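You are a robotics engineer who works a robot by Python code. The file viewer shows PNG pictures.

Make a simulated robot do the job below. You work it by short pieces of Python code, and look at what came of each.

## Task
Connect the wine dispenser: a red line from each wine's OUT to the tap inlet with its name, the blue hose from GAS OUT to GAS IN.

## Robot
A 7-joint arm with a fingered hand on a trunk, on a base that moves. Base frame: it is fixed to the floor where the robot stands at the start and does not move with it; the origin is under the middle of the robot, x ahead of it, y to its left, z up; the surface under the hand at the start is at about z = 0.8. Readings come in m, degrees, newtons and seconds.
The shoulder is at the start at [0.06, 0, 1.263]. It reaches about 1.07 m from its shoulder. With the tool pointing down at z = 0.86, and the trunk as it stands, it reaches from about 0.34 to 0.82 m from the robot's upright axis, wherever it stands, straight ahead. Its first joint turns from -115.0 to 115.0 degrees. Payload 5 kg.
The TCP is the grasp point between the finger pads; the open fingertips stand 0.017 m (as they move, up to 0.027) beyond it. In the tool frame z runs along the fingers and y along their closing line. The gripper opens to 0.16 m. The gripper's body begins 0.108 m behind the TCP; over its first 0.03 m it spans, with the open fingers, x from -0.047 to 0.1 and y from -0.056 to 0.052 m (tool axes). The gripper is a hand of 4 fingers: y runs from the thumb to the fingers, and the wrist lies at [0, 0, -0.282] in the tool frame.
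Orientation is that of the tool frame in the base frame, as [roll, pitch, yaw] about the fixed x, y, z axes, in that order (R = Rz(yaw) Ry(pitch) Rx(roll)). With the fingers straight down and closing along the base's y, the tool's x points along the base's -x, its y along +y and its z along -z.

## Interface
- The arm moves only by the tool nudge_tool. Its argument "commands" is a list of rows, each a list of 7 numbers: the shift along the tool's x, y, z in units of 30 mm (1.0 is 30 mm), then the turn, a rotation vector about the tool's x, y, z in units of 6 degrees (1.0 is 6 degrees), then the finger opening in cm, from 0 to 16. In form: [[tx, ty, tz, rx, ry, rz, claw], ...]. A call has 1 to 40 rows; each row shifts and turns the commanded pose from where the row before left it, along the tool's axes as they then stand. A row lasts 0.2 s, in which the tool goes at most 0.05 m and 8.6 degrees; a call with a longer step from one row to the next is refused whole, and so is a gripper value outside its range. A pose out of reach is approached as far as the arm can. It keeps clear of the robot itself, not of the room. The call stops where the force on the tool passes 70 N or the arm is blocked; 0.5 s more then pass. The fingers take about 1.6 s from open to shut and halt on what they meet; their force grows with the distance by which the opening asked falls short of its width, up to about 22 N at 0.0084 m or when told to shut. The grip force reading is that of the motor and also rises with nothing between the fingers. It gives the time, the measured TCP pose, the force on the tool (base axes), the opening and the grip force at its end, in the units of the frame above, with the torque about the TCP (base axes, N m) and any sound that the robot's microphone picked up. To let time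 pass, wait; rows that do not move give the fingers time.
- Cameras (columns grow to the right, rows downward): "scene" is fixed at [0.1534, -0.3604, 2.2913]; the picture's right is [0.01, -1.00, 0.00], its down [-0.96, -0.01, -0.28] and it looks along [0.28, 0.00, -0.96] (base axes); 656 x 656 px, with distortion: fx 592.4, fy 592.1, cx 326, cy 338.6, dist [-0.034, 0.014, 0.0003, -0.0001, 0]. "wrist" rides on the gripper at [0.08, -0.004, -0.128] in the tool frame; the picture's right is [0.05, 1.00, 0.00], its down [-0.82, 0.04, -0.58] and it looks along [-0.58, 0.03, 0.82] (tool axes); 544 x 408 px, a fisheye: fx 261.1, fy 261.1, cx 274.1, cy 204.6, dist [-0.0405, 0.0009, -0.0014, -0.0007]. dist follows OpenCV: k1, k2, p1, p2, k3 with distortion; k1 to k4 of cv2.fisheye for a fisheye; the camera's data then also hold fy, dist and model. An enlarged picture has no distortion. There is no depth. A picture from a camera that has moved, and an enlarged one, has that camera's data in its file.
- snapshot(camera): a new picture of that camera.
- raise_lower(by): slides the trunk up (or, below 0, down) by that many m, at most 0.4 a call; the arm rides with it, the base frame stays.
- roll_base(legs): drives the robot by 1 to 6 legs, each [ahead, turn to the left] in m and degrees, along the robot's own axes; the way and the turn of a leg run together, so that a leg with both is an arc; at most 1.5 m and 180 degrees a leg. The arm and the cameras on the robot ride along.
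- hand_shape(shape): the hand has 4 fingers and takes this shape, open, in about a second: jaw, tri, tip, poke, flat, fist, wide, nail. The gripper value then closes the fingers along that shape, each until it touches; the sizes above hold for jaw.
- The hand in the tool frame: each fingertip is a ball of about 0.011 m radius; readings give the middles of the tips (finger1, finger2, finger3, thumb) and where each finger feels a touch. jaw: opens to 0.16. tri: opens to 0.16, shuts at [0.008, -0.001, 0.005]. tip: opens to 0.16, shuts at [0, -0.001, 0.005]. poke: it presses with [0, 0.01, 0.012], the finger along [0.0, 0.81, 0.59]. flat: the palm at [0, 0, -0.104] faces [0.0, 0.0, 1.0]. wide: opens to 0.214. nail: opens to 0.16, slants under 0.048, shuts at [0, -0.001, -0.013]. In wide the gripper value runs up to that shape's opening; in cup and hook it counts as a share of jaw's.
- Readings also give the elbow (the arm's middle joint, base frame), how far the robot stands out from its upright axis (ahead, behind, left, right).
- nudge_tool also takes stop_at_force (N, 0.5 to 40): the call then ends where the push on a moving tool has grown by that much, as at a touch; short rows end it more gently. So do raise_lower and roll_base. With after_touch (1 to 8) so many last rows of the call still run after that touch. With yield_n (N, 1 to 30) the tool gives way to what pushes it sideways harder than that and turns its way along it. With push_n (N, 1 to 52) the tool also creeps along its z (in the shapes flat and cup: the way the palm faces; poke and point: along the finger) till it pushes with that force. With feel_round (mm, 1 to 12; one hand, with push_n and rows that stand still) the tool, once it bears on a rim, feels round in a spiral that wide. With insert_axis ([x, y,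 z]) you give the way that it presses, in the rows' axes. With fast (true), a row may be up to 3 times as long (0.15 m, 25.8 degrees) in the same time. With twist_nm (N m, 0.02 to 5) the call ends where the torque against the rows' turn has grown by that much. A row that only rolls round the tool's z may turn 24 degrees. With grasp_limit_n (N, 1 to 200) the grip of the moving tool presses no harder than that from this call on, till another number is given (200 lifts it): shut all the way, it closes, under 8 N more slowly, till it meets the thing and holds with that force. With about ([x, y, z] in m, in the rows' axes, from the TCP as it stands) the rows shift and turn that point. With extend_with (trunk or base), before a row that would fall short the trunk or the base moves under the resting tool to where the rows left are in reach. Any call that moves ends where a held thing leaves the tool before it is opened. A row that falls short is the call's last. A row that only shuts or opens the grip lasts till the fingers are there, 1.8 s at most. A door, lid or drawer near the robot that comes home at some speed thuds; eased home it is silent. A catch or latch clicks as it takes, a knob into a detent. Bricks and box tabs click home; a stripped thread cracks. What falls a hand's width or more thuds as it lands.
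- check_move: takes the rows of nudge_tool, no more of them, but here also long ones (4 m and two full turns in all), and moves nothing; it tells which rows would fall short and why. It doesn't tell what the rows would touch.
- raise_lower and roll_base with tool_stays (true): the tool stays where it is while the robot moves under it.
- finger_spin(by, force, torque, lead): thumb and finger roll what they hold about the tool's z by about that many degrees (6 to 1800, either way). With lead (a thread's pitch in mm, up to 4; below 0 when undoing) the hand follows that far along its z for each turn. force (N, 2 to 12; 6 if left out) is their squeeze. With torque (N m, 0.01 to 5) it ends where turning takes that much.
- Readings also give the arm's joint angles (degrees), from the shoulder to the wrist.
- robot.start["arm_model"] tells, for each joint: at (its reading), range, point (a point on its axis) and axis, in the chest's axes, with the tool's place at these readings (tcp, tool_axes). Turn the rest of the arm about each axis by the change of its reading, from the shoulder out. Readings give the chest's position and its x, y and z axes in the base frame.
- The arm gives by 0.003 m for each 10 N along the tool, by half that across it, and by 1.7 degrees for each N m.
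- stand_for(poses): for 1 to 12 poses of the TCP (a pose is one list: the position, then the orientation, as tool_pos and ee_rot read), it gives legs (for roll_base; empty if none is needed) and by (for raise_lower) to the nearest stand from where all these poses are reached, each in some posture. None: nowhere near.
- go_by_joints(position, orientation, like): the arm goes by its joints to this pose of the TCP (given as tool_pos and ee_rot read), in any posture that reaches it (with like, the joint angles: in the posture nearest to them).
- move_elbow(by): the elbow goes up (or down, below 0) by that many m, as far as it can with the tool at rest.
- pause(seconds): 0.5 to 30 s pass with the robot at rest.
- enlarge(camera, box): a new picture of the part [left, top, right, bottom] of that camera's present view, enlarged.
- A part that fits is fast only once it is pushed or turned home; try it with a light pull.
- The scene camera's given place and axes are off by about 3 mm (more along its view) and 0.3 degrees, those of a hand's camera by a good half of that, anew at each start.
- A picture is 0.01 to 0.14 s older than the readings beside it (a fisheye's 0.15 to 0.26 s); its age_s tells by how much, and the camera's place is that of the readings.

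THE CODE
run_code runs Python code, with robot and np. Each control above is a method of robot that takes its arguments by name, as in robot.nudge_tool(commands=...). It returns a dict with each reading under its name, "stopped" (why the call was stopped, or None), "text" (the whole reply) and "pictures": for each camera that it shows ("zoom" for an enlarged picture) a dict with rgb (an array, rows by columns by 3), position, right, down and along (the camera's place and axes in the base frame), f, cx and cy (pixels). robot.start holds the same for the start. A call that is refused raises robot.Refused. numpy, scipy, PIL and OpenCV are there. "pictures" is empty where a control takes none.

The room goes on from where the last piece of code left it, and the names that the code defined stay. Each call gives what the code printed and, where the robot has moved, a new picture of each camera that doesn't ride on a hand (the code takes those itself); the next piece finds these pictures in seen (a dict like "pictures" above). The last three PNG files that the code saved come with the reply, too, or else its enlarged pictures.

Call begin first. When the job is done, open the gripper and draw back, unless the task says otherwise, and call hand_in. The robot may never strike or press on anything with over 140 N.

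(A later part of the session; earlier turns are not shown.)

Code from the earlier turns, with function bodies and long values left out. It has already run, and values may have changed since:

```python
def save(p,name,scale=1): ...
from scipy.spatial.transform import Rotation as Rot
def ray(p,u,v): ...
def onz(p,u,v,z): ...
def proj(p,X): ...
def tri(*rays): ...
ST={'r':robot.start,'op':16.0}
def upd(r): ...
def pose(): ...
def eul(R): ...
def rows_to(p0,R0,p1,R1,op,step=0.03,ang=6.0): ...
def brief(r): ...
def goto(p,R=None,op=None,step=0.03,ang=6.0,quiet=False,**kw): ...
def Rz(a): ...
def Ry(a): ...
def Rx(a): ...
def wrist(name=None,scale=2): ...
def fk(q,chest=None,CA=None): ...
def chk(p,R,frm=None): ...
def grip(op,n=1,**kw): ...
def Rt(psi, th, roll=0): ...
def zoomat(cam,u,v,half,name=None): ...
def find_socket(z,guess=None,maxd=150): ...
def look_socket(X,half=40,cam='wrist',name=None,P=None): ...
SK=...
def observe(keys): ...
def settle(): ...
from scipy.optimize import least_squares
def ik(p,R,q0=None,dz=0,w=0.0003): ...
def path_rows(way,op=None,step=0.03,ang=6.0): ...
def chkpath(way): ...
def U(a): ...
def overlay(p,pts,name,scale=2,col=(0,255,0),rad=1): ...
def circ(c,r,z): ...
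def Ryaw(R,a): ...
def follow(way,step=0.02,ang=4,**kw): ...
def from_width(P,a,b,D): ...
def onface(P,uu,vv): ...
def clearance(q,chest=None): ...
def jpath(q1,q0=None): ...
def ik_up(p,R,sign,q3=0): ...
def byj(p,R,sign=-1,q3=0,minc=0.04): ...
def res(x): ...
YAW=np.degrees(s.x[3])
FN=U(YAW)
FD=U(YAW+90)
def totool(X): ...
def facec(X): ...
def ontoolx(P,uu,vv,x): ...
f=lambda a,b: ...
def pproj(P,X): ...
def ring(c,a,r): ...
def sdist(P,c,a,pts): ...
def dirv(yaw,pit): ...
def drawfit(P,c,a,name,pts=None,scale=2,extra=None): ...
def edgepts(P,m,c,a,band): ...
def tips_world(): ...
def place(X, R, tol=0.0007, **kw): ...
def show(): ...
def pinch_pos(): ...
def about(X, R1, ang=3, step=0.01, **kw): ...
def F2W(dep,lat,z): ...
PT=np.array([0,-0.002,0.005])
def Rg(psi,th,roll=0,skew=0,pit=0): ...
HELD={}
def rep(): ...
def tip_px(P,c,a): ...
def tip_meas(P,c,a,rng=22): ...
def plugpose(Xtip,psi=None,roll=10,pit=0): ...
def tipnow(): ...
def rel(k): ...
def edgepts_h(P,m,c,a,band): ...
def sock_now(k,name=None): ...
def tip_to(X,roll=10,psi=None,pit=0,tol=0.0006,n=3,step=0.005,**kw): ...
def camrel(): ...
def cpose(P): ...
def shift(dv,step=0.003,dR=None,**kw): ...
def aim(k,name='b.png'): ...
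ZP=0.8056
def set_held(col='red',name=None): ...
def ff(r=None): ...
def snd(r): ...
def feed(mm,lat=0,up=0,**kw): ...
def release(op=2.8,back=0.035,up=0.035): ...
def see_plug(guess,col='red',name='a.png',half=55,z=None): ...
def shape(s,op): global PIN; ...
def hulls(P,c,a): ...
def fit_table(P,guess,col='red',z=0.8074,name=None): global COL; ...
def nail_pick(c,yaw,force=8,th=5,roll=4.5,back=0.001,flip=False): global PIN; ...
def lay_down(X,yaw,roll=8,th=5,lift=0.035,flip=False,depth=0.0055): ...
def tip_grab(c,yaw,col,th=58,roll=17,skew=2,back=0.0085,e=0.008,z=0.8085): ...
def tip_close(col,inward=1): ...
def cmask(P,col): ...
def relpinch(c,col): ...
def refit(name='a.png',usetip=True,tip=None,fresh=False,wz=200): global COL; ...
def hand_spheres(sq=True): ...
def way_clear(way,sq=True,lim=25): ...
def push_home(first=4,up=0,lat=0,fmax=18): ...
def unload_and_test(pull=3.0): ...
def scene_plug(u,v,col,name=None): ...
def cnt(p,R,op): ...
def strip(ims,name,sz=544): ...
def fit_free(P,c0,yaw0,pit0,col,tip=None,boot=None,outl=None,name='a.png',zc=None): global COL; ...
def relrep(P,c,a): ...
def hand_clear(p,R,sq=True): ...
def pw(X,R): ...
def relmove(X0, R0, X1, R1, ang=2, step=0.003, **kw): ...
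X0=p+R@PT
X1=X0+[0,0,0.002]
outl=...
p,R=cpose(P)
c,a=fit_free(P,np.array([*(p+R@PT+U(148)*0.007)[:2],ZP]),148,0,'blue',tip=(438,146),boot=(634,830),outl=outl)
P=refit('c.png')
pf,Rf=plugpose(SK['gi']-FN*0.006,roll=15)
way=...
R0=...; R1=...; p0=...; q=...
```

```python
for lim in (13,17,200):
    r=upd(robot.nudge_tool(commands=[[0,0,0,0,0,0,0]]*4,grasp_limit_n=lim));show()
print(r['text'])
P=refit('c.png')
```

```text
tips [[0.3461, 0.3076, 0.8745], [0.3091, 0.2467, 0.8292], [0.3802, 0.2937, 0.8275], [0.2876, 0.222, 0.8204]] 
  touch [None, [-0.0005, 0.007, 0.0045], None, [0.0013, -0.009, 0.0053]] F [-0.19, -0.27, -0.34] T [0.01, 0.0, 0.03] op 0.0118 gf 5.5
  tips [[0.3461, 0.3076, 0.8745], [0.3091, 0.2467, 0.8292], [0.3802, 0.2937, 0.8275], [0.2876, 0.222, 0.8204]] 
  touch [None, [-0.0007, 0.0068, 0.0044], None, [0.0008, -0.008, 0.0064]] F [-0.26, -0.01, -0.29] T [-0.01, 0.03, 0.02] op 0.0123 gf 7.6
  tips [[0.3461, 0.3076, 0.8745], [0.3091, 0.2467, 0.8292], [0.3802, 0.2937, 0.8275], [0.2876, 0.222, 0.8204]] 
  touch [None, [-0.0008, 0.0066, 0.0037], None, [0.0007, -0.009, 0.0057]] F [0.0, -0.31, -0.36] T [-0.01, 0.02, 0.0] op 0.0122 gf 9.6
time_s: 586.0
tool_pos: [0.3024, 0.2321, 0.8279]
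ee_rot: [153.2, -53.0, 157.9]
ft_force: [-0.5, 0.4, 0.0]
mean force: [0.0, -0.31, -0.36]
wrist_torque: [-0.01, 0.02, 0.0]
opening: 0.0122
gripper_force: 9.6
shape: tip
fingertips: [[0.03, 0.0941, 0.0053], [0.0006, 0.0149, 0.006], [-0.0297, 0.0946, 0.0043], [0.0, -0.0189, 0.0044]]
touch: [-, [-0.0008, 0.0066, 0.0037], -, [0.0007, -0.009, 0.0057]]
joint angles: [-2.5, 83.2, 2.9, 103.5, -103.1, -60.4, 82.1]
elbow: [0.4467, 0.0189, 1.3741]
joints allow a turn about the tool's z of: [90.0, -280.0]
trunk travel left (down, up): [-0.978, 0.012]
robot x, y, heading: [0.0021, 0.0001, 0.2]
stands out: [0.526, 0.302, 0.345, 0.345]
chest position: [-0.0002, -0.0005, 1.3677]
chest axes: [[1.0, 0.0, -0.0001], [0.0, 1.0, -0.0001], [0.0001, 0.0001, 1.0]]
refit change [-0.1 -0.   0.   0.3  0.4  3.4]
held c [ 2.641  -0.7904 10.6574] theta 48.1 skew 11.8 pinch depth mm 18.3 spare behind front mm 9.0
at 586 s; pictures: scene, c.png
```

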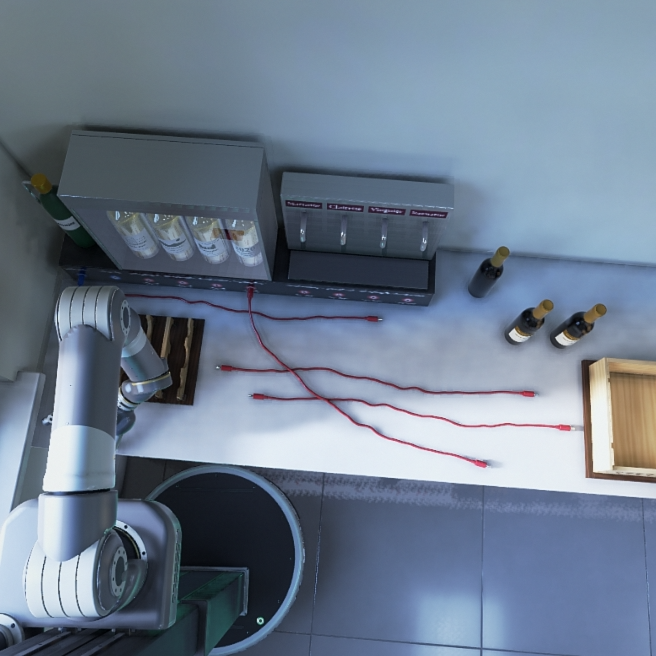

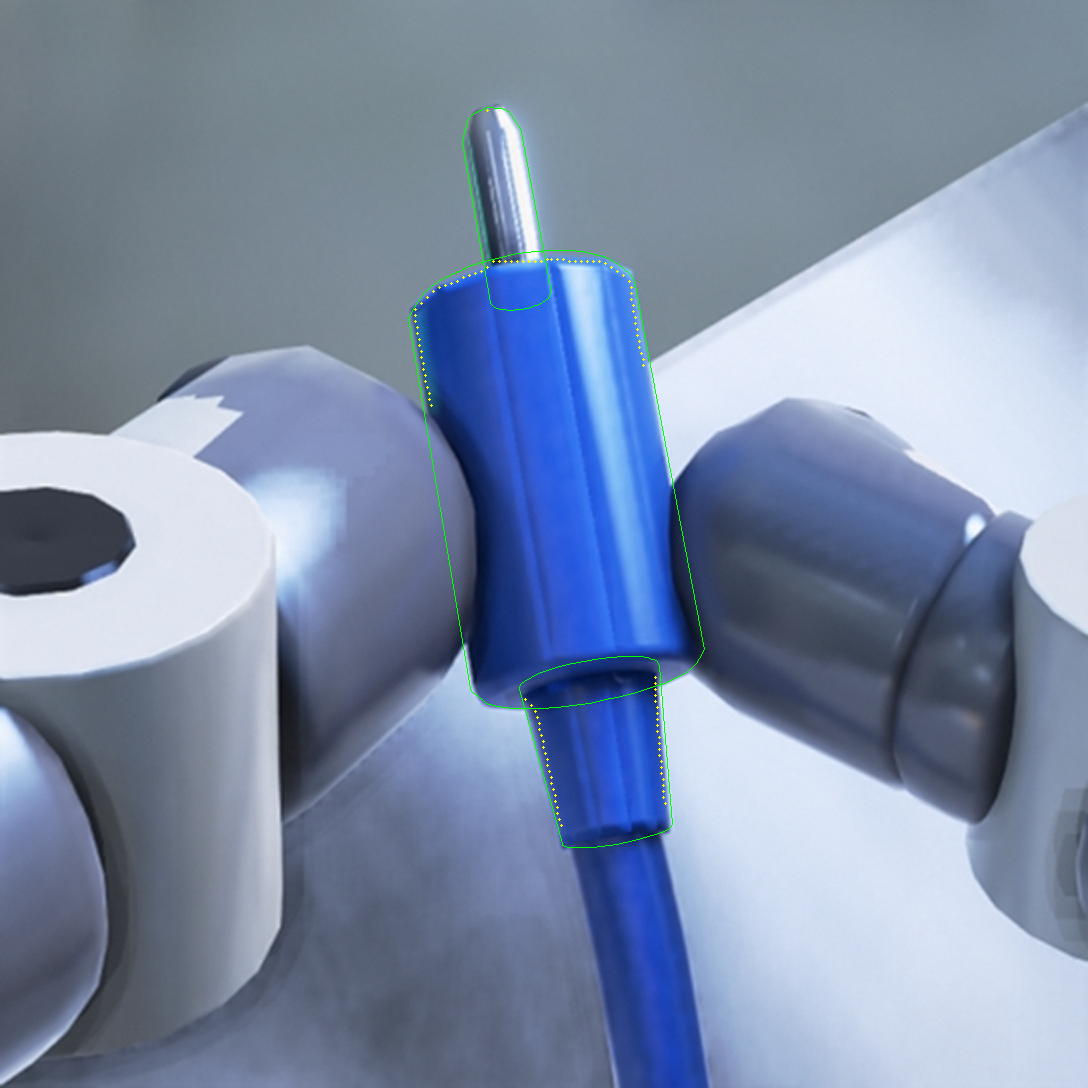

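```python
for op in (0.5,0,0.9,0):
    ST['op']=op;r=upd(robot.nudge_tool(commands=[[0,0,0,0,0,0,float(op)]]*3));print(op,r['opening'],r['gripper_force'],r['touch'])
P=refit('c.png')
```

```text
0.5 0.0123 9.1 [None, [-0.0009, 0.007, 0.0037], None, [0.0009, -0.0095, 0.0058]]
0 0.012 9.5 [None, [-0.0006, 0.0073, 0.0031], None, [0.0018, -0.0095, 0.0061]]
0.9 0.0119 3.2 [None, [-0.0007, 0.0069, 0.0052], None, [0.0013, -0.0088, 0.0059]]
0 0.0123 9.8 [None, [-0.001, 0.0069, 0.0035], None, [0.0017, -0.0088, 0.005]]
refit change [-0.1  0.1  0.   0.4  1.8  3.4]
held c [ 2.6275 -0.5189 10.599 ] theta 47.7 skew 10.0 pinch depth mm 18.6 spare behind front mm 7.7
at 590 s; pictures: scene, c.png
```

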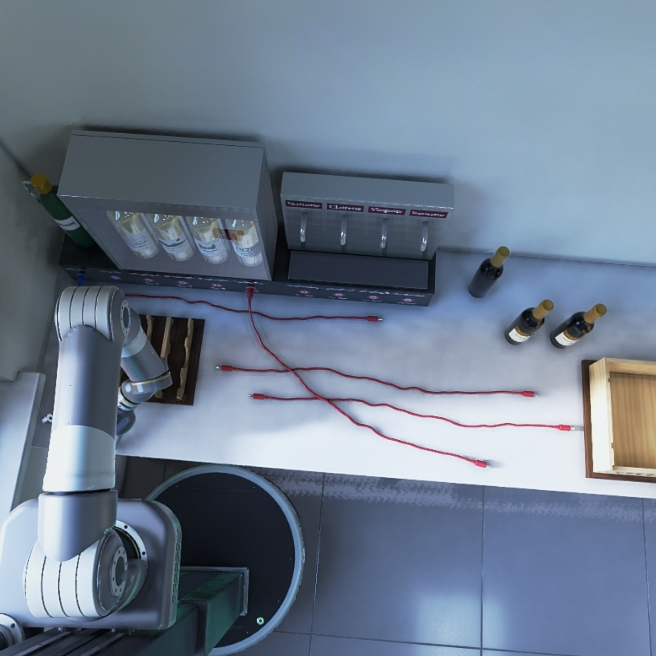

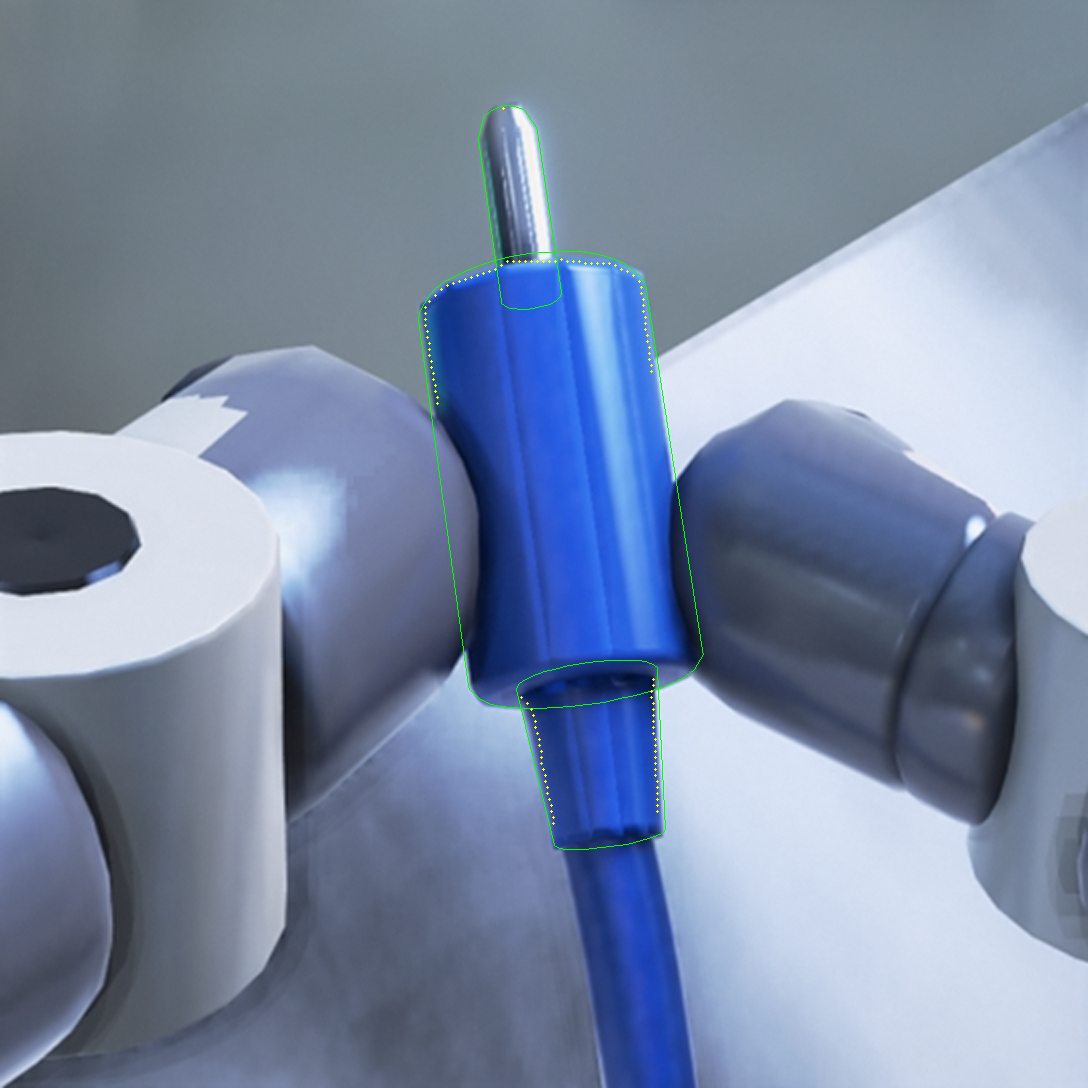

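```python
for k in range(5):
    for op in (1.0,0):
        ST['op']=op;r=upd(robot.nudge_tool(commands=[[0,0,0,0,0,0,float(op)]]*2));print(op,r['opening'],r['gripper_force'],end=' | ')
    P=refit('c.png')
    if -np.degrees(np.arcsin(HELD['a'][1]))<4.5: break
```

```text
1.0 0.0121 3.1 | 0 0.0116 9.9 | refit change [0.  0.3 0.  0.7 0.5 3.5]
held c [ 2.7322 -0.2274 10.6288] theta 47.0 skew 9.5 pinch depth mm 19.0 spare behind front mm 5.7
1.0 0.0104 2.8 | 0 0.0113 10.4 | refit change [-0.  -0.   0.   0.5  0.6  3.4]
held c [ 2.7385 -0.1823 10.5744] theta 46.5 skew 8.9 pinch depth mm 18.9 spare behind front mm 4.8
1.0 0.0105 3.4 | 0 0.0107 10.6 | refit change [ 0.  -0.   0.   0.5  0.5  3.5]
held c [ 2.7963 -0.1929 10.5758] theta 46.0 skew 8.4 pinch depth mm 18.9 spare behind front mm 2.9
1.0 0.0102 0.0 | 0 0.0103 9.9 | refit change [-0.   0.   0.   1.1  0.8  3.6]
held c [ 2.8576 -0.1171 10.5135] theta 44.9 skew 7.6 pinch depth mm 19.0 spare behind front mm 3.6
1.0 0.0114 0.1 | 0 0.0115 9.8 | refit change [-0.2  0.7  0.   0.8  0.2  3.6]
held c [ 2.8342  0.5784 10.3938] theta 44.0 skew 7.3 pinch depth mm 18.3 spare behind front mm 4.0
at 599 s; pictures: scene, c.png
```

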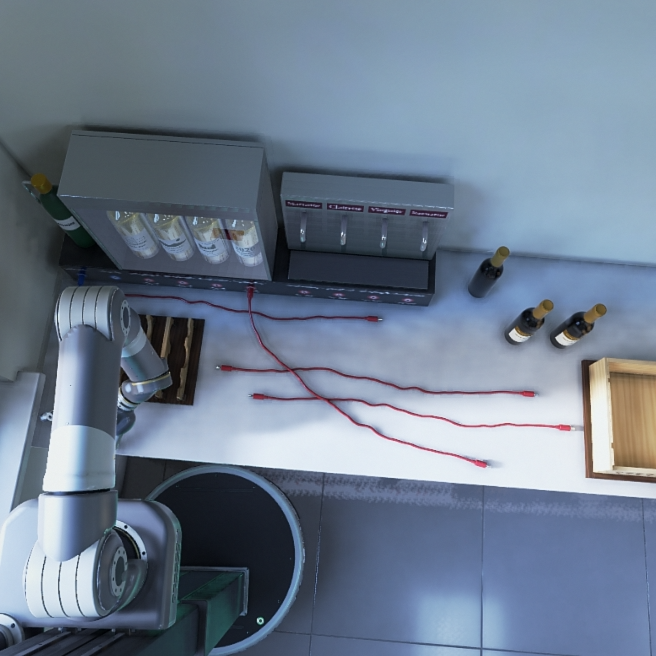

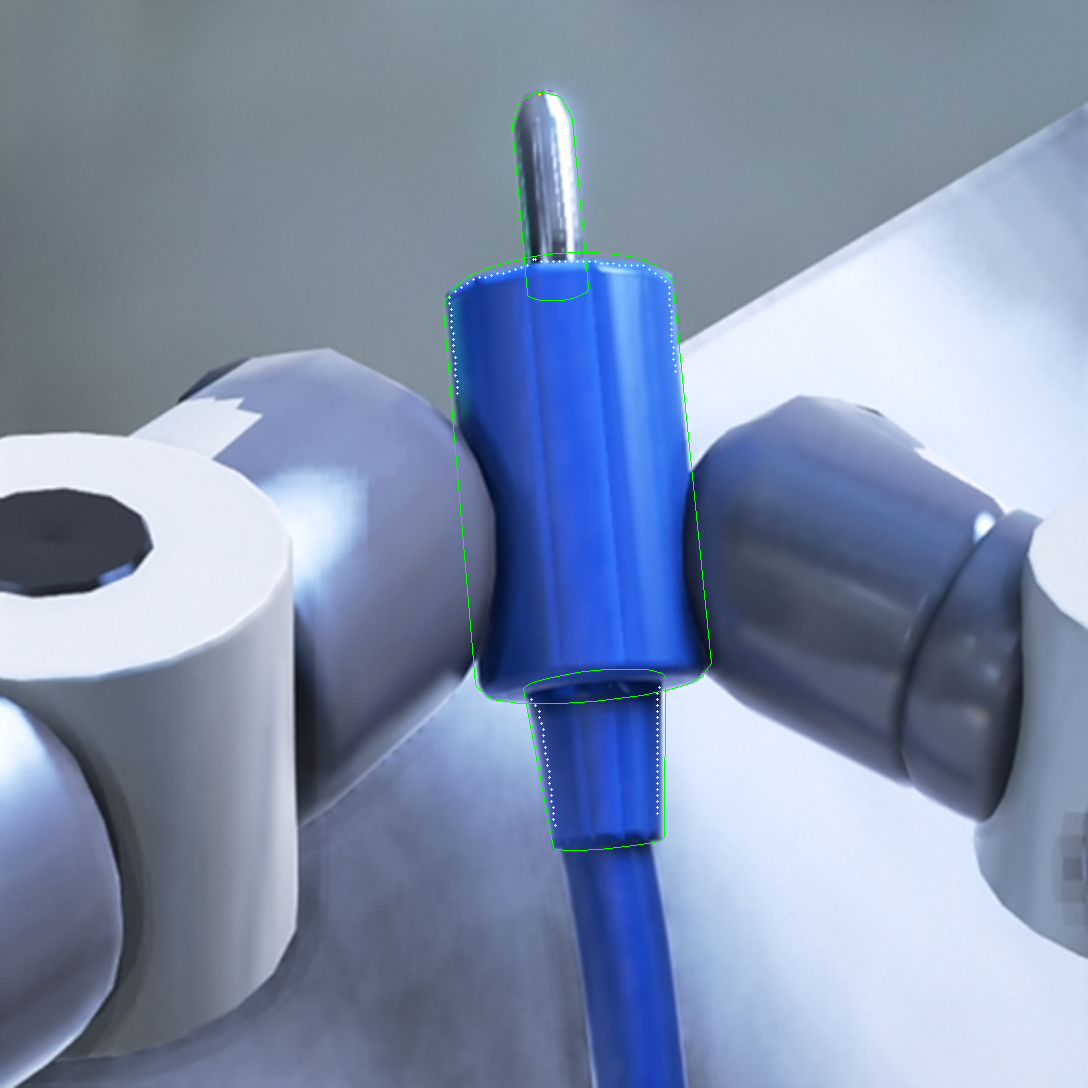

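```python
for roll in (15,18,21):
    pf,Rf=plugpose(SK['gi']-FN*0.006,roll=roll);print(roll,hand_clear(pf,Rf))
pf,Rf=plugpose(SK['gi']-FN*0.06+[0,0,0.05],roll=18)
qf,e=ik_up(pf,Rf,1);print(qf,e,ik_up(pf,Rf,1,-15),ik_up(pf,Rf,1,15))
p1,R1=pw(F2W(-0.37,0.46,0.92),Rt(136,45,12));q1=ik(p1,R1)[0];print(q1)
def solve124(qq,X):
    def f(x):
        q=qq.copy();q[[0,1,3]]=x;pp,RR,_,_=fk(q);return pp+RR@PT-X
    s=least_squares(f,qq[[0,1,3]]);q=qq.copy();q[[0,1,3]]=s.x;return q
Xa=p1+R1@PT;Xb=pf+Rf@PT;way=[(p1,R1)]
for t in np.linspace(0,1,11)[1:]:
    X=Xa+(Xb-Xa)*t+np.sin(np.pi*t)*(-FD*0.025+[0,0,0.025])
    q=solve124(q1+(qf-q1)*t,X);pp,RR,pts,_=fk(q);way.append((pp,RR))
    a=RR@HELD['a'];print(q.round(0),facec(X),'z',RR[:,2].round(2),'plug yaw',round(np.degrees(np.arctan2(a[1],a[0]))%360),'pitch',round(np.degrees(np.arcsin(a[2]))),pts[3].round(2))
way[-1]=(pf,Rf);print(way_clear(way,lim=40));print(chkpath(way))
```

```text
15 {'rack': (-3, 7), 'counter': (22, 17), 'plinth': (19, 0), 'cab': (19, 0), 'wall': (22, 24), 'sill': (90, 23), 'bottle': (837, 0)}
18 {'rack': (0, 7), 'counter': (21, 17), 'plinth': (19, 0), 'cab': (19, 0), 'wall': (12, 24), 'sill': (84, 23), 'bottle': (837, 7)}
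21 {'rack': (4, 7), 'counter': (20, 17), 'plinth': (19, 0), 'cab': (19, 0), 'wall': (2, 24), 'sill': (78, 23), 'bottle': (838, 7)}
[ -38.   71.   -0.   97. -118.   53. -143.] 0.0 (array([ -51.,   73.,  -15.,   97., -105.,   38., -135.]), 0.0) (array([ -35.,   71.,    3.,   97., -121.,   56., -145.]), 0.0001)
[  -4.9   62.9   -3.3  114.6 -105.8  -58.5   89.9]
[  -7.   57.   -3.  118. -107.  -47.   67.] [-0.3422  0.4566  0.9246] z [-0.31  0.5  -0.81] plug yaw 157 pitch -17 [0.4  0.04 1.54]
[ -11.   53.   -3.  120. -108.  -36.   43.] [-0.3144  0.4541  0.9285] z [-0.2   0.4  -0.89] plug yaw 174 pitch -33 [0.39 0.06 1.57]
[ -14.   50.   -2.  122. -109.  -25.   20.] [-0.2866  0.4529  0.9309] z [-0.09  0.29 -0.95] plug yaw 199 pitch -47 [0.37 0.08 1.59]
[ -18.   48.   -2.  122. -111.  -14.   -3.] [-0.2588  0.4537  0.9314] z [ 0.03  0.18 -0.98] plug yaw 234 pitch -53 [0.36 0.1  1.59]
[ -22.   49.   -2.  121. -112.   -3.  -27.] [-0.231   0.4569  0.9295] z [ 0.14  0.07 -0.99] plug yaw 269 pitch -48 [0.35 0.12 1.59]
[ -26.   51.   -1.  119. -113.    8.  -50.] [-0.2031  0.4625  0.9252] z [ 0.26 -0.03 -0.97] plug yaw 295 pitch -37 [0.35 0.14 1.58]
[ -30.   54.   -1.  116. -114.   20.  -73.] [-0.1753  0.4704  0.9185] z [ 0.37 -0.12 -0.92] plug yaw 314 pitch -24 [0.35 0.17 1.56]
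[ -33.   59.   -1.  111. -116.   31.  -96.] [-0.1475  0.4803  0.9099] z [ 0.48 -0.21 -0.85] plug yaw 329 pitch -12 [0.35 0.19 1.53]
[ -36.   64.   -0.  105. -117.   42. -120.] [-0.1197  0.4916  0.8998] z [ 0.58 -0.28 -0.76] plug yaw 344 pitch -4 [0.36 0.21 1.5 ]
[ -38.   71.    0.   97. -118.   53. -143.] [-0.0919  0.5037  0.889 ] z [ 0.67 -0.35 -0.65] plug yaw 356 pitch 0 [0.36 0.23 1.45]
{'rack': (19, 11), 'counter': (7, 17), 'wall': (12, 24), 'sill': (24, 0)}
30 rows: every row is in reach
at 599 s; pictures: scene
```

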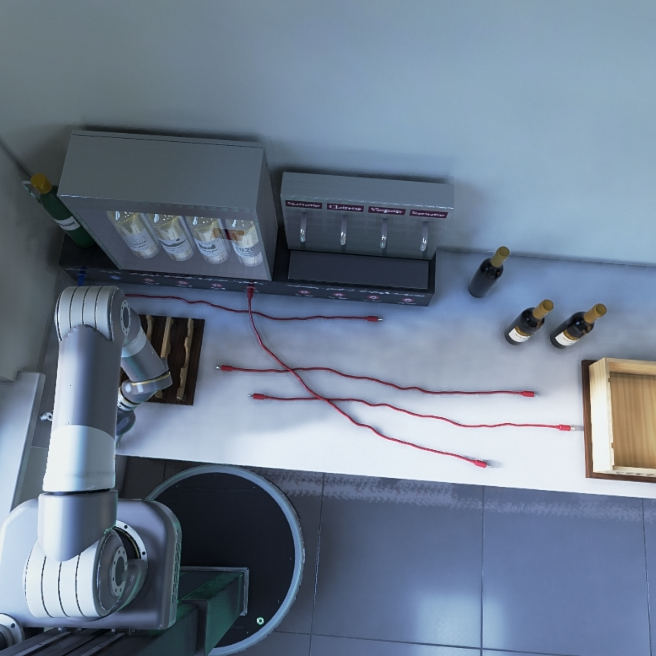

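```python
WAY=way
for w in WAY[:5]:
    r=follow([w],step=0.015,ang=5);print('   elbow',r['elbow'])
    if r['stopped'] or r['elbow'][1]>0.24: break
settle();wrist('w.png');P=refit('c.png')
```

```text
t=601.2 pos=[0.3653, 0.1818, 0.9266] rot=[163.6, -44.1, 147.3] F=[0.2, -0.7, -0.2] op=0.0115 gf=9.9 stop=None [-5.1, 62.7, -3.5, 114.7, -105.5, -58.8, 90.2]
   elbow [0.4235, 0.0294, 1.5078]
t=603.1 pos=[0.3903, 0.1738, 0.929] rot=[154.4, -26.3, 168.6] F=[-1.4, 0.4, -0.5] op=0.0115 gf=9.6 stop=None [-8.0, 57.3, -3.7, 118.2, -106.0, -47.6, 65.4]
   elbow [0.4077, 0.047, 1.5438]
t=604.8 pos=[0.419, 0.1704, 0.9347] rot=[155.1, -9.6, -173.9] F=[-0.9, -0.1, -0.1] op=0.0115 gf=10.5 stop=None [-11.5, 51.5, -3.7, 121.0, -107.5, -37.1, 43.5]
   elbow [0.3796, 0.0617, 1.5708]
t=606.1 pos=[0.4435, 0.1702, 0.9354] rot=[162.6, 2.5, -154.1] F=[-1.8, -0.1, 0.7] op=0.0116 gf=10.0 stop=None [-14.9, 48.7, -2.9, 122.2, -110.7, -25.7, 22.1]
   elbow [0.3663, 0.0797, 1.5847]
t=607.6 pos=[0.4698, 0.1669, 0.9367] rot=[174.4, 9.1, -131.5] F=[-1.0, 0.5, -0.4] op=0.0104 gf=14.2 stop=None [-14.7, 47.4, 1.5, 122.9, -118.0, -11.4, 1.1]
   elbow [0.3613, 0.0795, 1.5923]
refit change [ 0.1 -0.   0.   4.   5.2  3.5]
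held c [ 3.1183  0.9592 10.2364] theta 40.0 skew 2.1 pinch depth mm 18.5 spare behind front mm -10.1
at 609 s; pictures: scene, w.png, c.png
```

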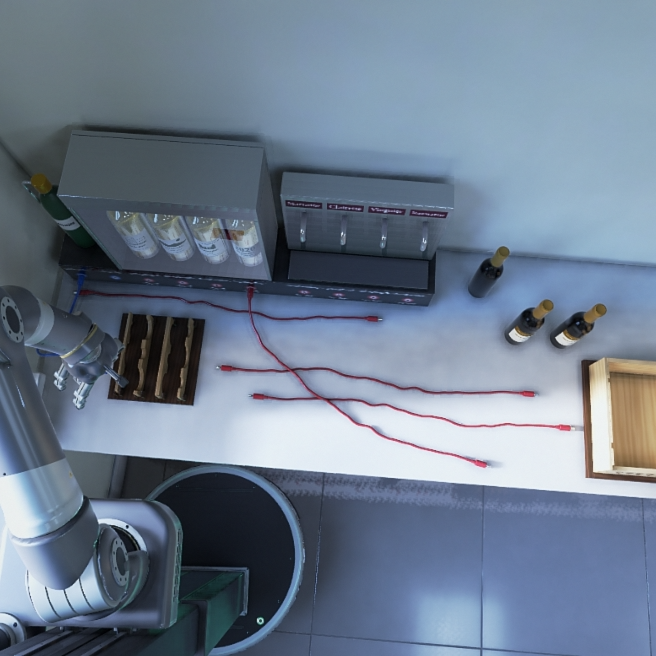

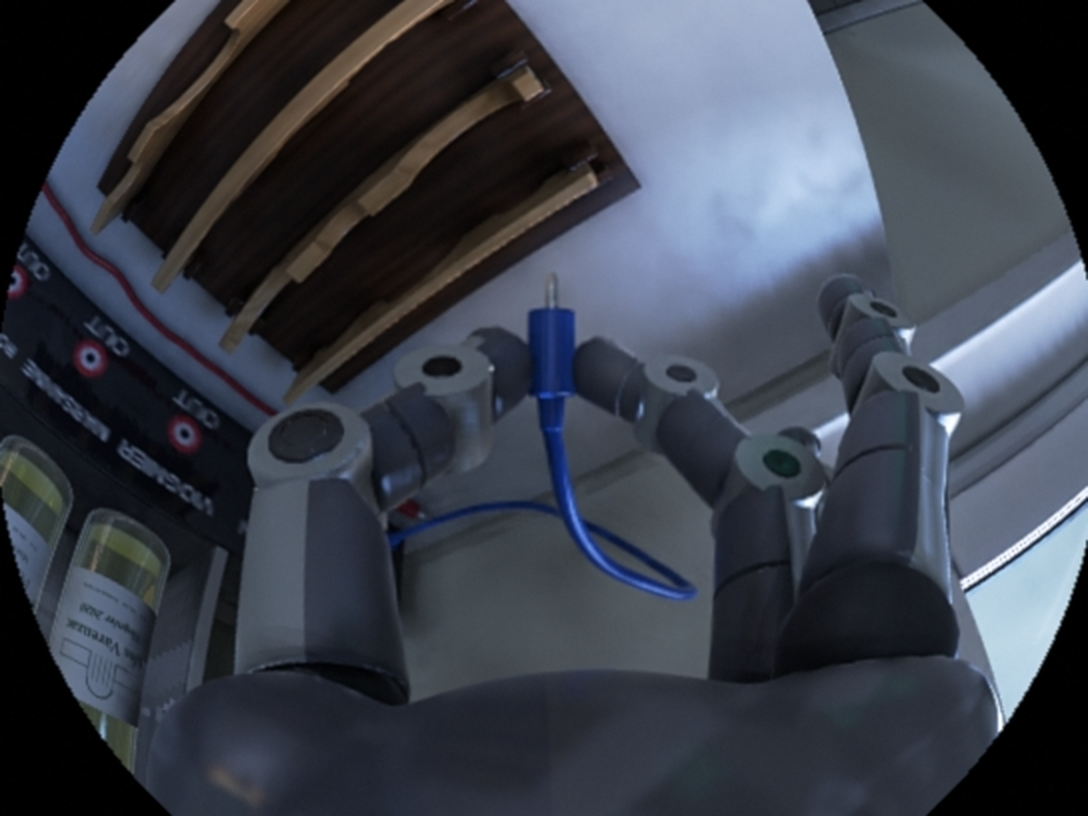

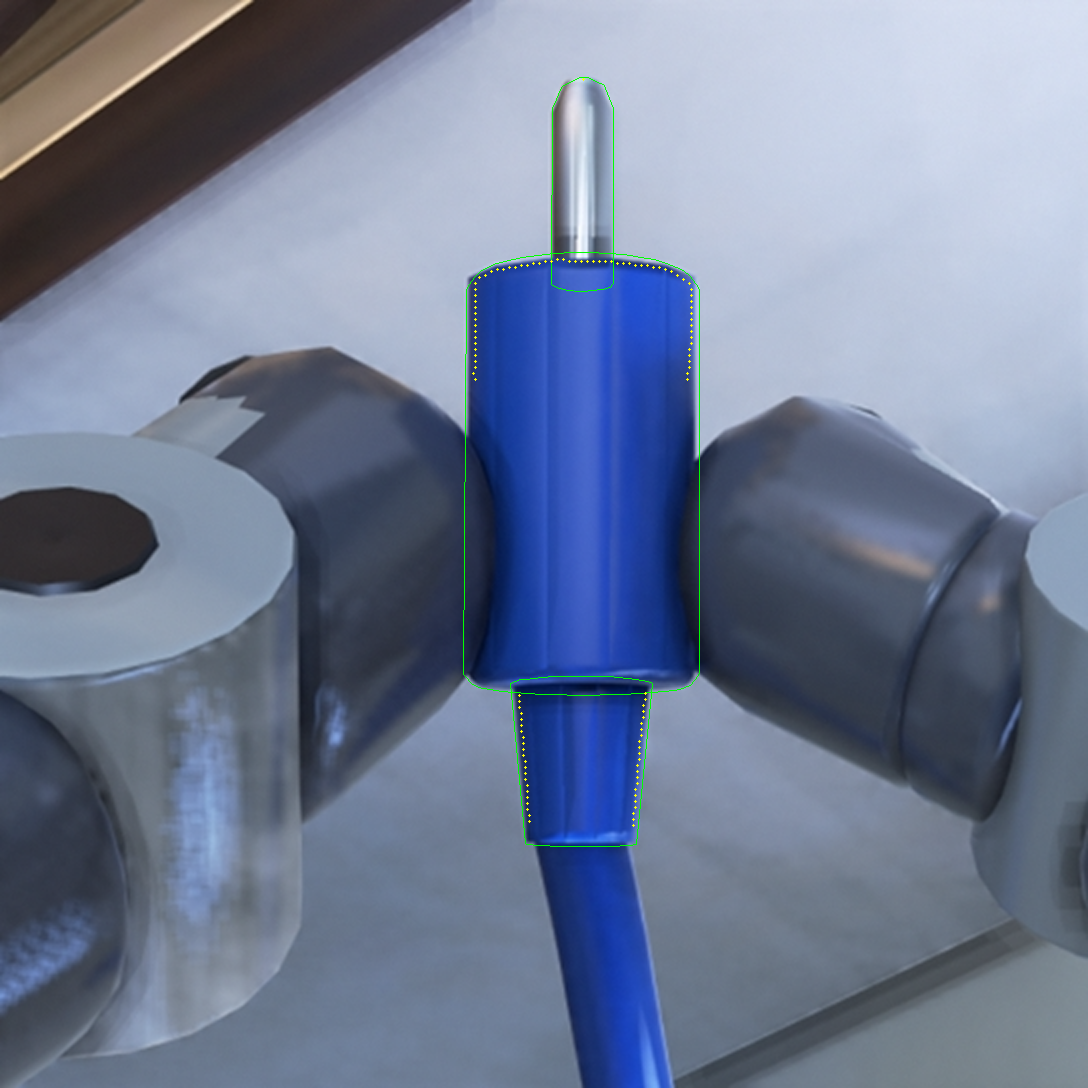

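```python
for w in WAY[5:10]:
    r=follow([w],step=0.015,ang=5);print('   elbow',r['elbow'])
    if r['stopped'] or r['elbow'][1]>0.27: break
settle();wrist('w.png');P=refit('c.png')
```

```text
t=613.9 pos=[0.4965, 0.1705, 0.9341] rot=[-173.8, 6.2, -108.5] F=[-0.5, 0.1, -0.2] op=0.0105 gf=10.9 stop=None [-22.6, 47.9, -2.1, 121.4, -127.5, -3.5, -10.4]
   elbow [0.3492, 0.1182, 1.5913]
t=615.5 pos=[0.5242, 0.1712, 0.9283] rot=[-165.4, -2.2, -87.0] F=[-0.3, -0.1, 0.7] op=0.011 gf=9.3 stop=None [-31.5, 50.1, -7.6, 119.8, -136.5, 3.5, -21.5]
   elbow [0.3396, 0.1664, 1.5796]
t=617.1 pos=[0.5529, 0.1782, 0.9247] rot=[-163.0, -15.6, -66.8] F=[0.0, 0.3, -0.2] op=0.0117 gf=11.2 stop=None [-46.0, 55.2, -18.8, 116.6, -141.3, 5.8, -30.6]
   elbow [0.3042, 0.2343, 1.5546]
t=618.6 pos=[0.581, 0.1869, 0.9142] rot=[-168.4, -29.6, -46.5] F=[0.0, -0.4, -0.1] op=0.0117 gf=9.8 stop=None [-60.5, 64.7, -30.7, 111.8, -143.1, 4.7, -37.3]
   elbow [0.2591, 0.3052, 1.4942]
refit change [ 0.2  0.1  0.   9.4 -0.7  4.3]
held c [3.711  1.0102 9.7426] theta 30.5 skew 2.8 pinch depth mm 18.3 spare behind front mm -11.9
at 620 s; pictures: scene, w.png, c.png
```

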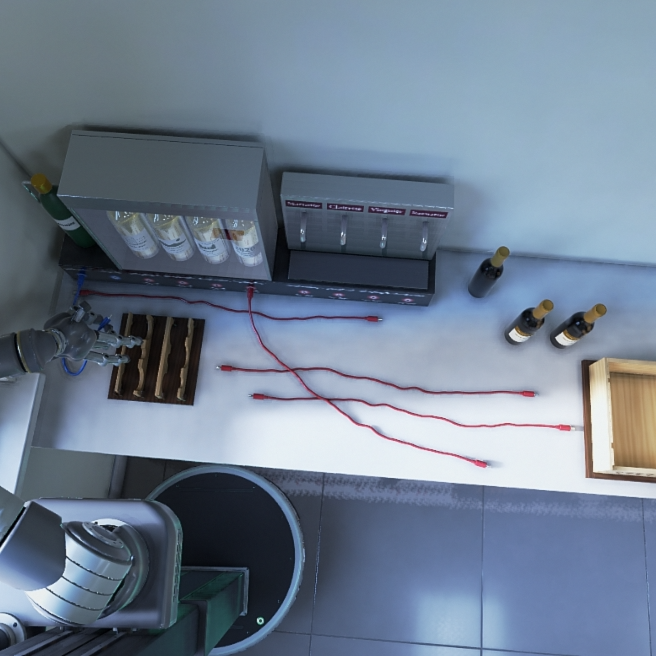

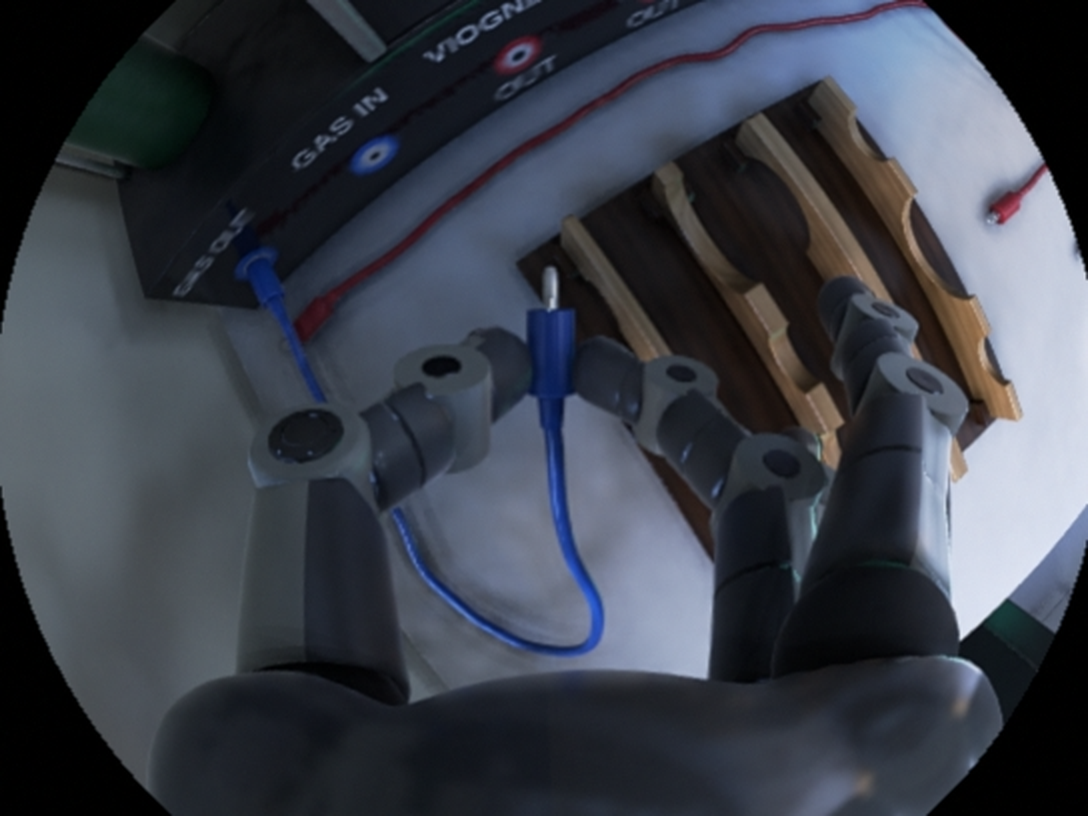

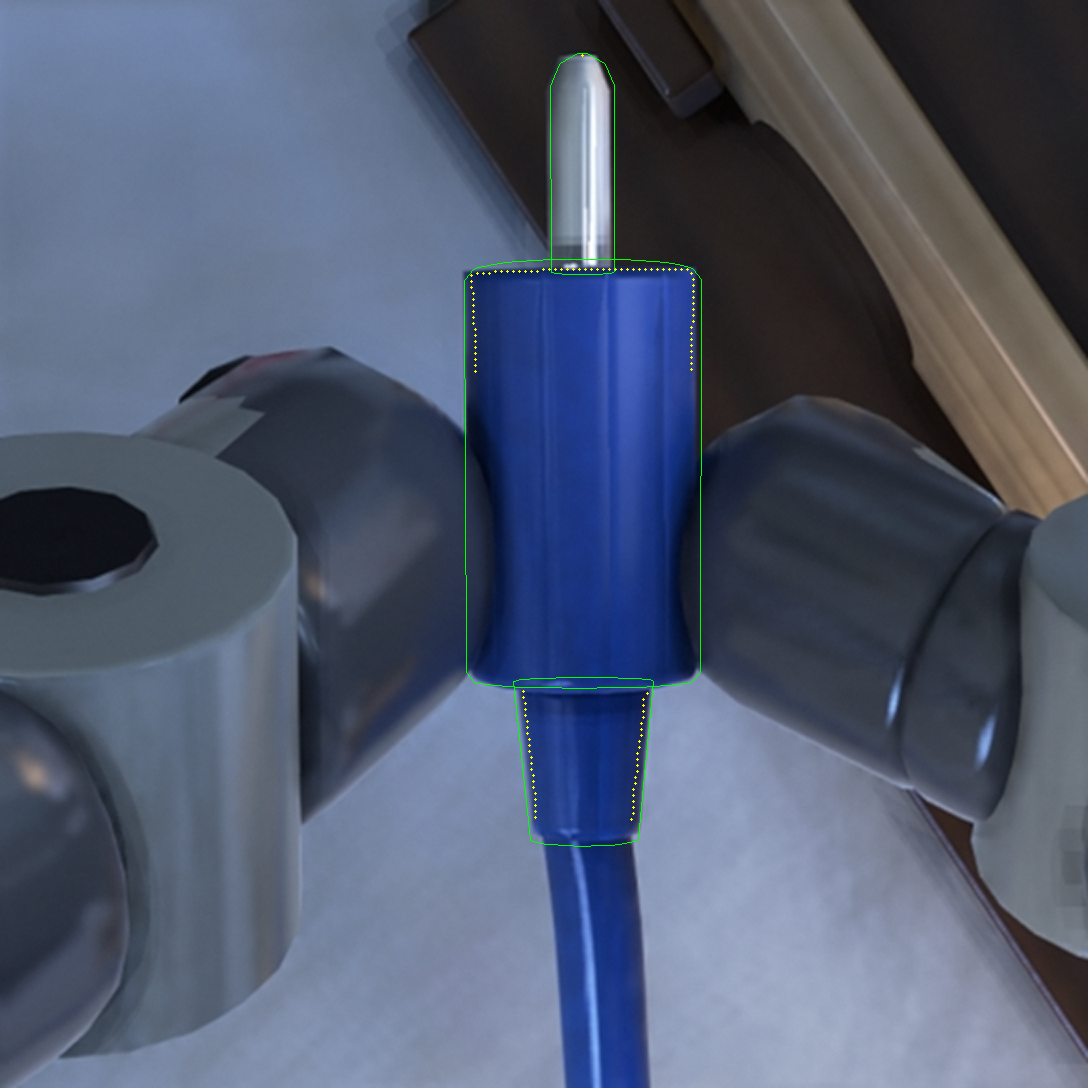

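```python
r=upd(robot.move_elbow(by=0.08));print(r['joint angles'],r['elbow'],r['stopped'],r['text'][:300])
P=refit('c.png')
for psi,pit,roll in ((YAW-5,5,16),(YAW-5,10,16),(YAW,20,18)):
    pf,Rf=plugpose(SK['gi']-FN*0.004,psi=psi,roll=roll,pit=pit);print(psi,pit,hand_clear(pf,Rf),ik(pf,Rf))
```

```text
[-34.3, 58.0, -1.9, 111.9, -115.0, 29.9, -95.9] [0.348, 0.1952, 1.5343] None time_s: 625.7
tool_pos: [0.5807, 0.1874, 0.914]
ee_rot: [-168.5, -29.7, -46.0]
ft_force: [-0.3, 0.5, 0.4]
wrist_torque: [0.01, -0.03, 0.01]
opening: 0.0109
gripper_force: 10.0
shape: tip
fingertips: [[0.0299, 0.0937, 0.0045], [-0.0001, 0.0153, 0.0064], [-0.0292, 0.0931, 0.0045], [0.0001, -0.0187, 0.
refit change [-0.2 -0.   0.   5.   0.1  4.1]
held c [3.6882 0.999  9.277 ] theta 25.5 skew 2.6 pinch depth mm 17.9 spare behind front mm -13.8
-8.806863901617762 5 {'rack': (-2, 7), 'counter': (20, 17), 'plinth': (13, 0), 'cab': (13, 0), 'wall': (8, 24), 'sill': (138, 13), 'bottle': (837, 0)} (array([ -62.3,   91.4,  -48. ,   77.9, -133. ,  -24.4,  -53.7]), 0.0002, array([[0.266, 0.329, 1.327],
       [0.567, 0.301, 1.073]]))
-8.806863901617762 10 {'rack': (-7, 7), 'counter': (17, 17), 'plinth': (17, 0), 'cab': (17, 0), 'wall': (7, 24), 'sill': (120, 23), 'bottle': (838, 0)} (array([ -31.5,   78.1,    0.6,   79.5,  -95.8,   41.6, -162.1]), 0.0002, array([[0.39 , 0.203, 1.405],
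       [0.547, 0.304, 1.057]]))
-3.806863901617762 20 {'rack': (-5, 8), 'counter': (11, 17), 'plinth': (17, 0), 'cab': (17, 0), 'wall': (15, 24), 'sill': (77, 23), 'bottle': (837, 7)} (array([ -42.6,   82.1,  -11.1,   82.7, -107.1,   40.2, -139.8]), 0.0001, array([[0.352, 0.258, 1.378],
       [0.505, 0.299, 1.017]]))
at 626 s; pictures: scene, c.png
```

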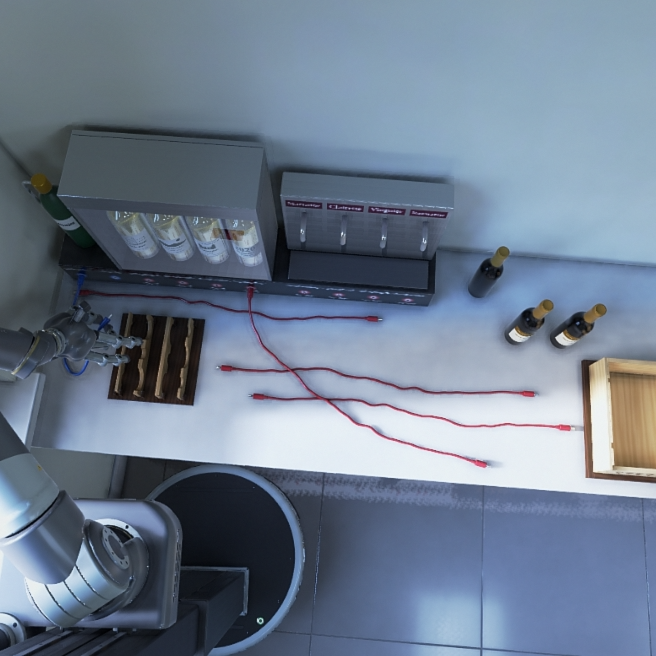

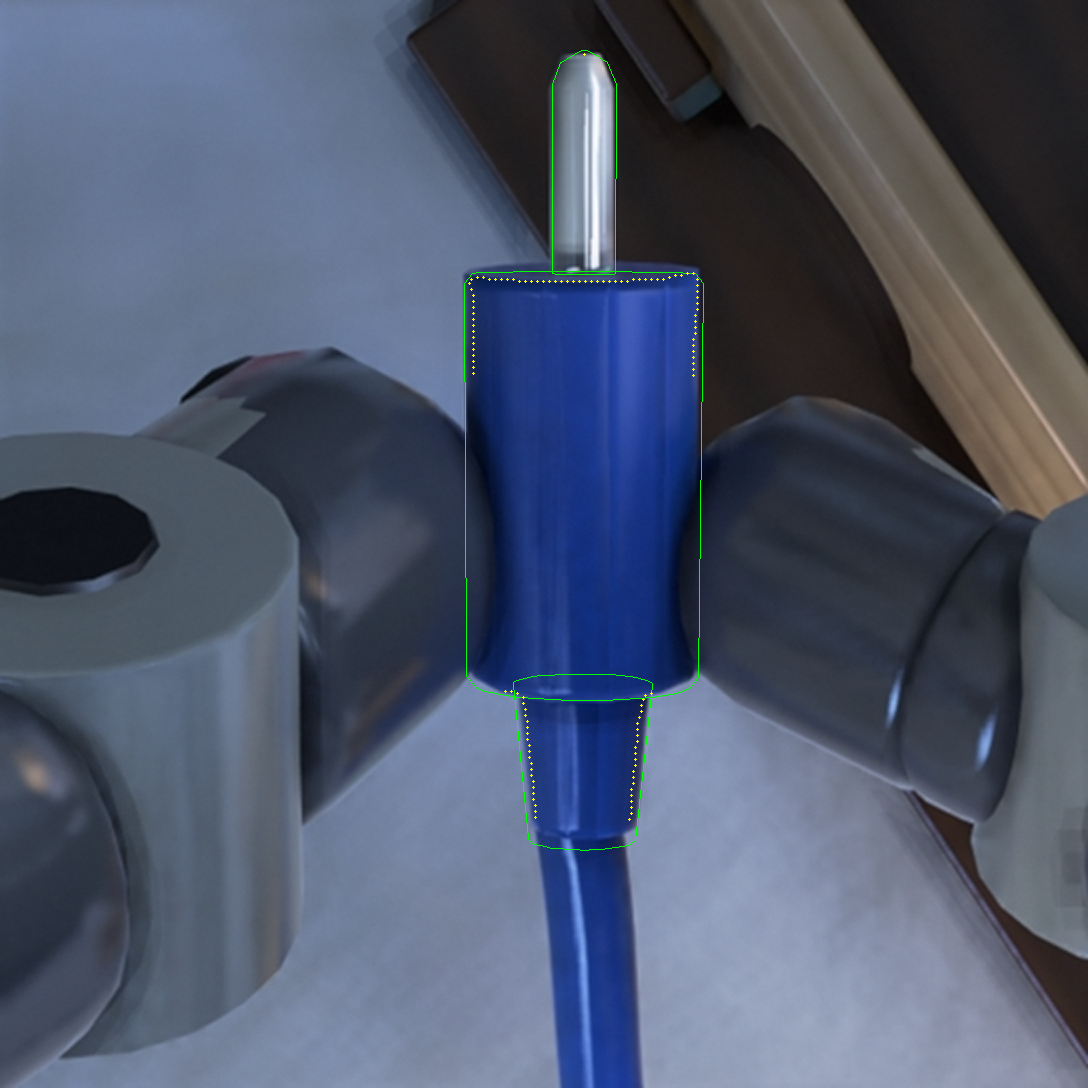

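```python
Rq=Rg(YAW,60,24)
way=[pw(F2W(-0.11,0.49,0.90),Rg(-22,48,18)),pw(F2W(-0.07,0.495,0.885),Rg(-10,56,22)),pw(F2W(-0.046,0.498,0.865),Rq),pw(F2W(-0.044,0.498,0.833),Rq)]
print(way_clear(way),chkpath(way))
for w in way:
    r=follow([w],step=0.012,ang=5);print('   elbow',r['elbow'],r.get('touch'))
    if r['stopped'] or r['elbow'][1]>0.275: break
settle();show();wrist('w.png');P=refit('c.png')
```

```text
{'rack': (3, 8), 'counter': (13, 17), 'plinth': (19, 0), 'cab': (19, 0), 'wall': (-9, 24)} 8 rows: every row is in reach
t=628.8 pos=[0.6192, 0.194, 0.9038] rot=[154.3, -44.8, -3.4] F=[0.2, 0.0, 0.7] op=0.011 gf=10.4 stop=None [-48.9, 70.7, -10.3, 96.6, -95.0, 47.2, -144.2]
   elbow [0.3137, 0.2816, 1.4521] [None, [0.0001, 0.0068, 0.0051], None, [0.0005, -0.0068, 0.0036]]
  tips [[0.6094, 0.1079, 0.9501], [0.6173, 0.1779, 0.9038], [0.5667, 0.1105, 0.908], [0.6276, 0.2077, 0.8953]] 
  touch [None, [0.0001, 0.0072, 0.005], None, [-0.0005, -0.0076, 0.0039]] F [-0.1, -0.4, -0.5] T [0.0, 0.01, -0.01] op 0.0111 gf 9.9
refit change [ 0.2  0.  -0.   1.1  0.7  6. ]
held c [3.9065 1.0871 9.2945] theta 24.4 skew 1.9 pinch depth mm 18.2 spare behind front mm -15.2
at 630 s; pictures: scene, w.png, c.png
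```

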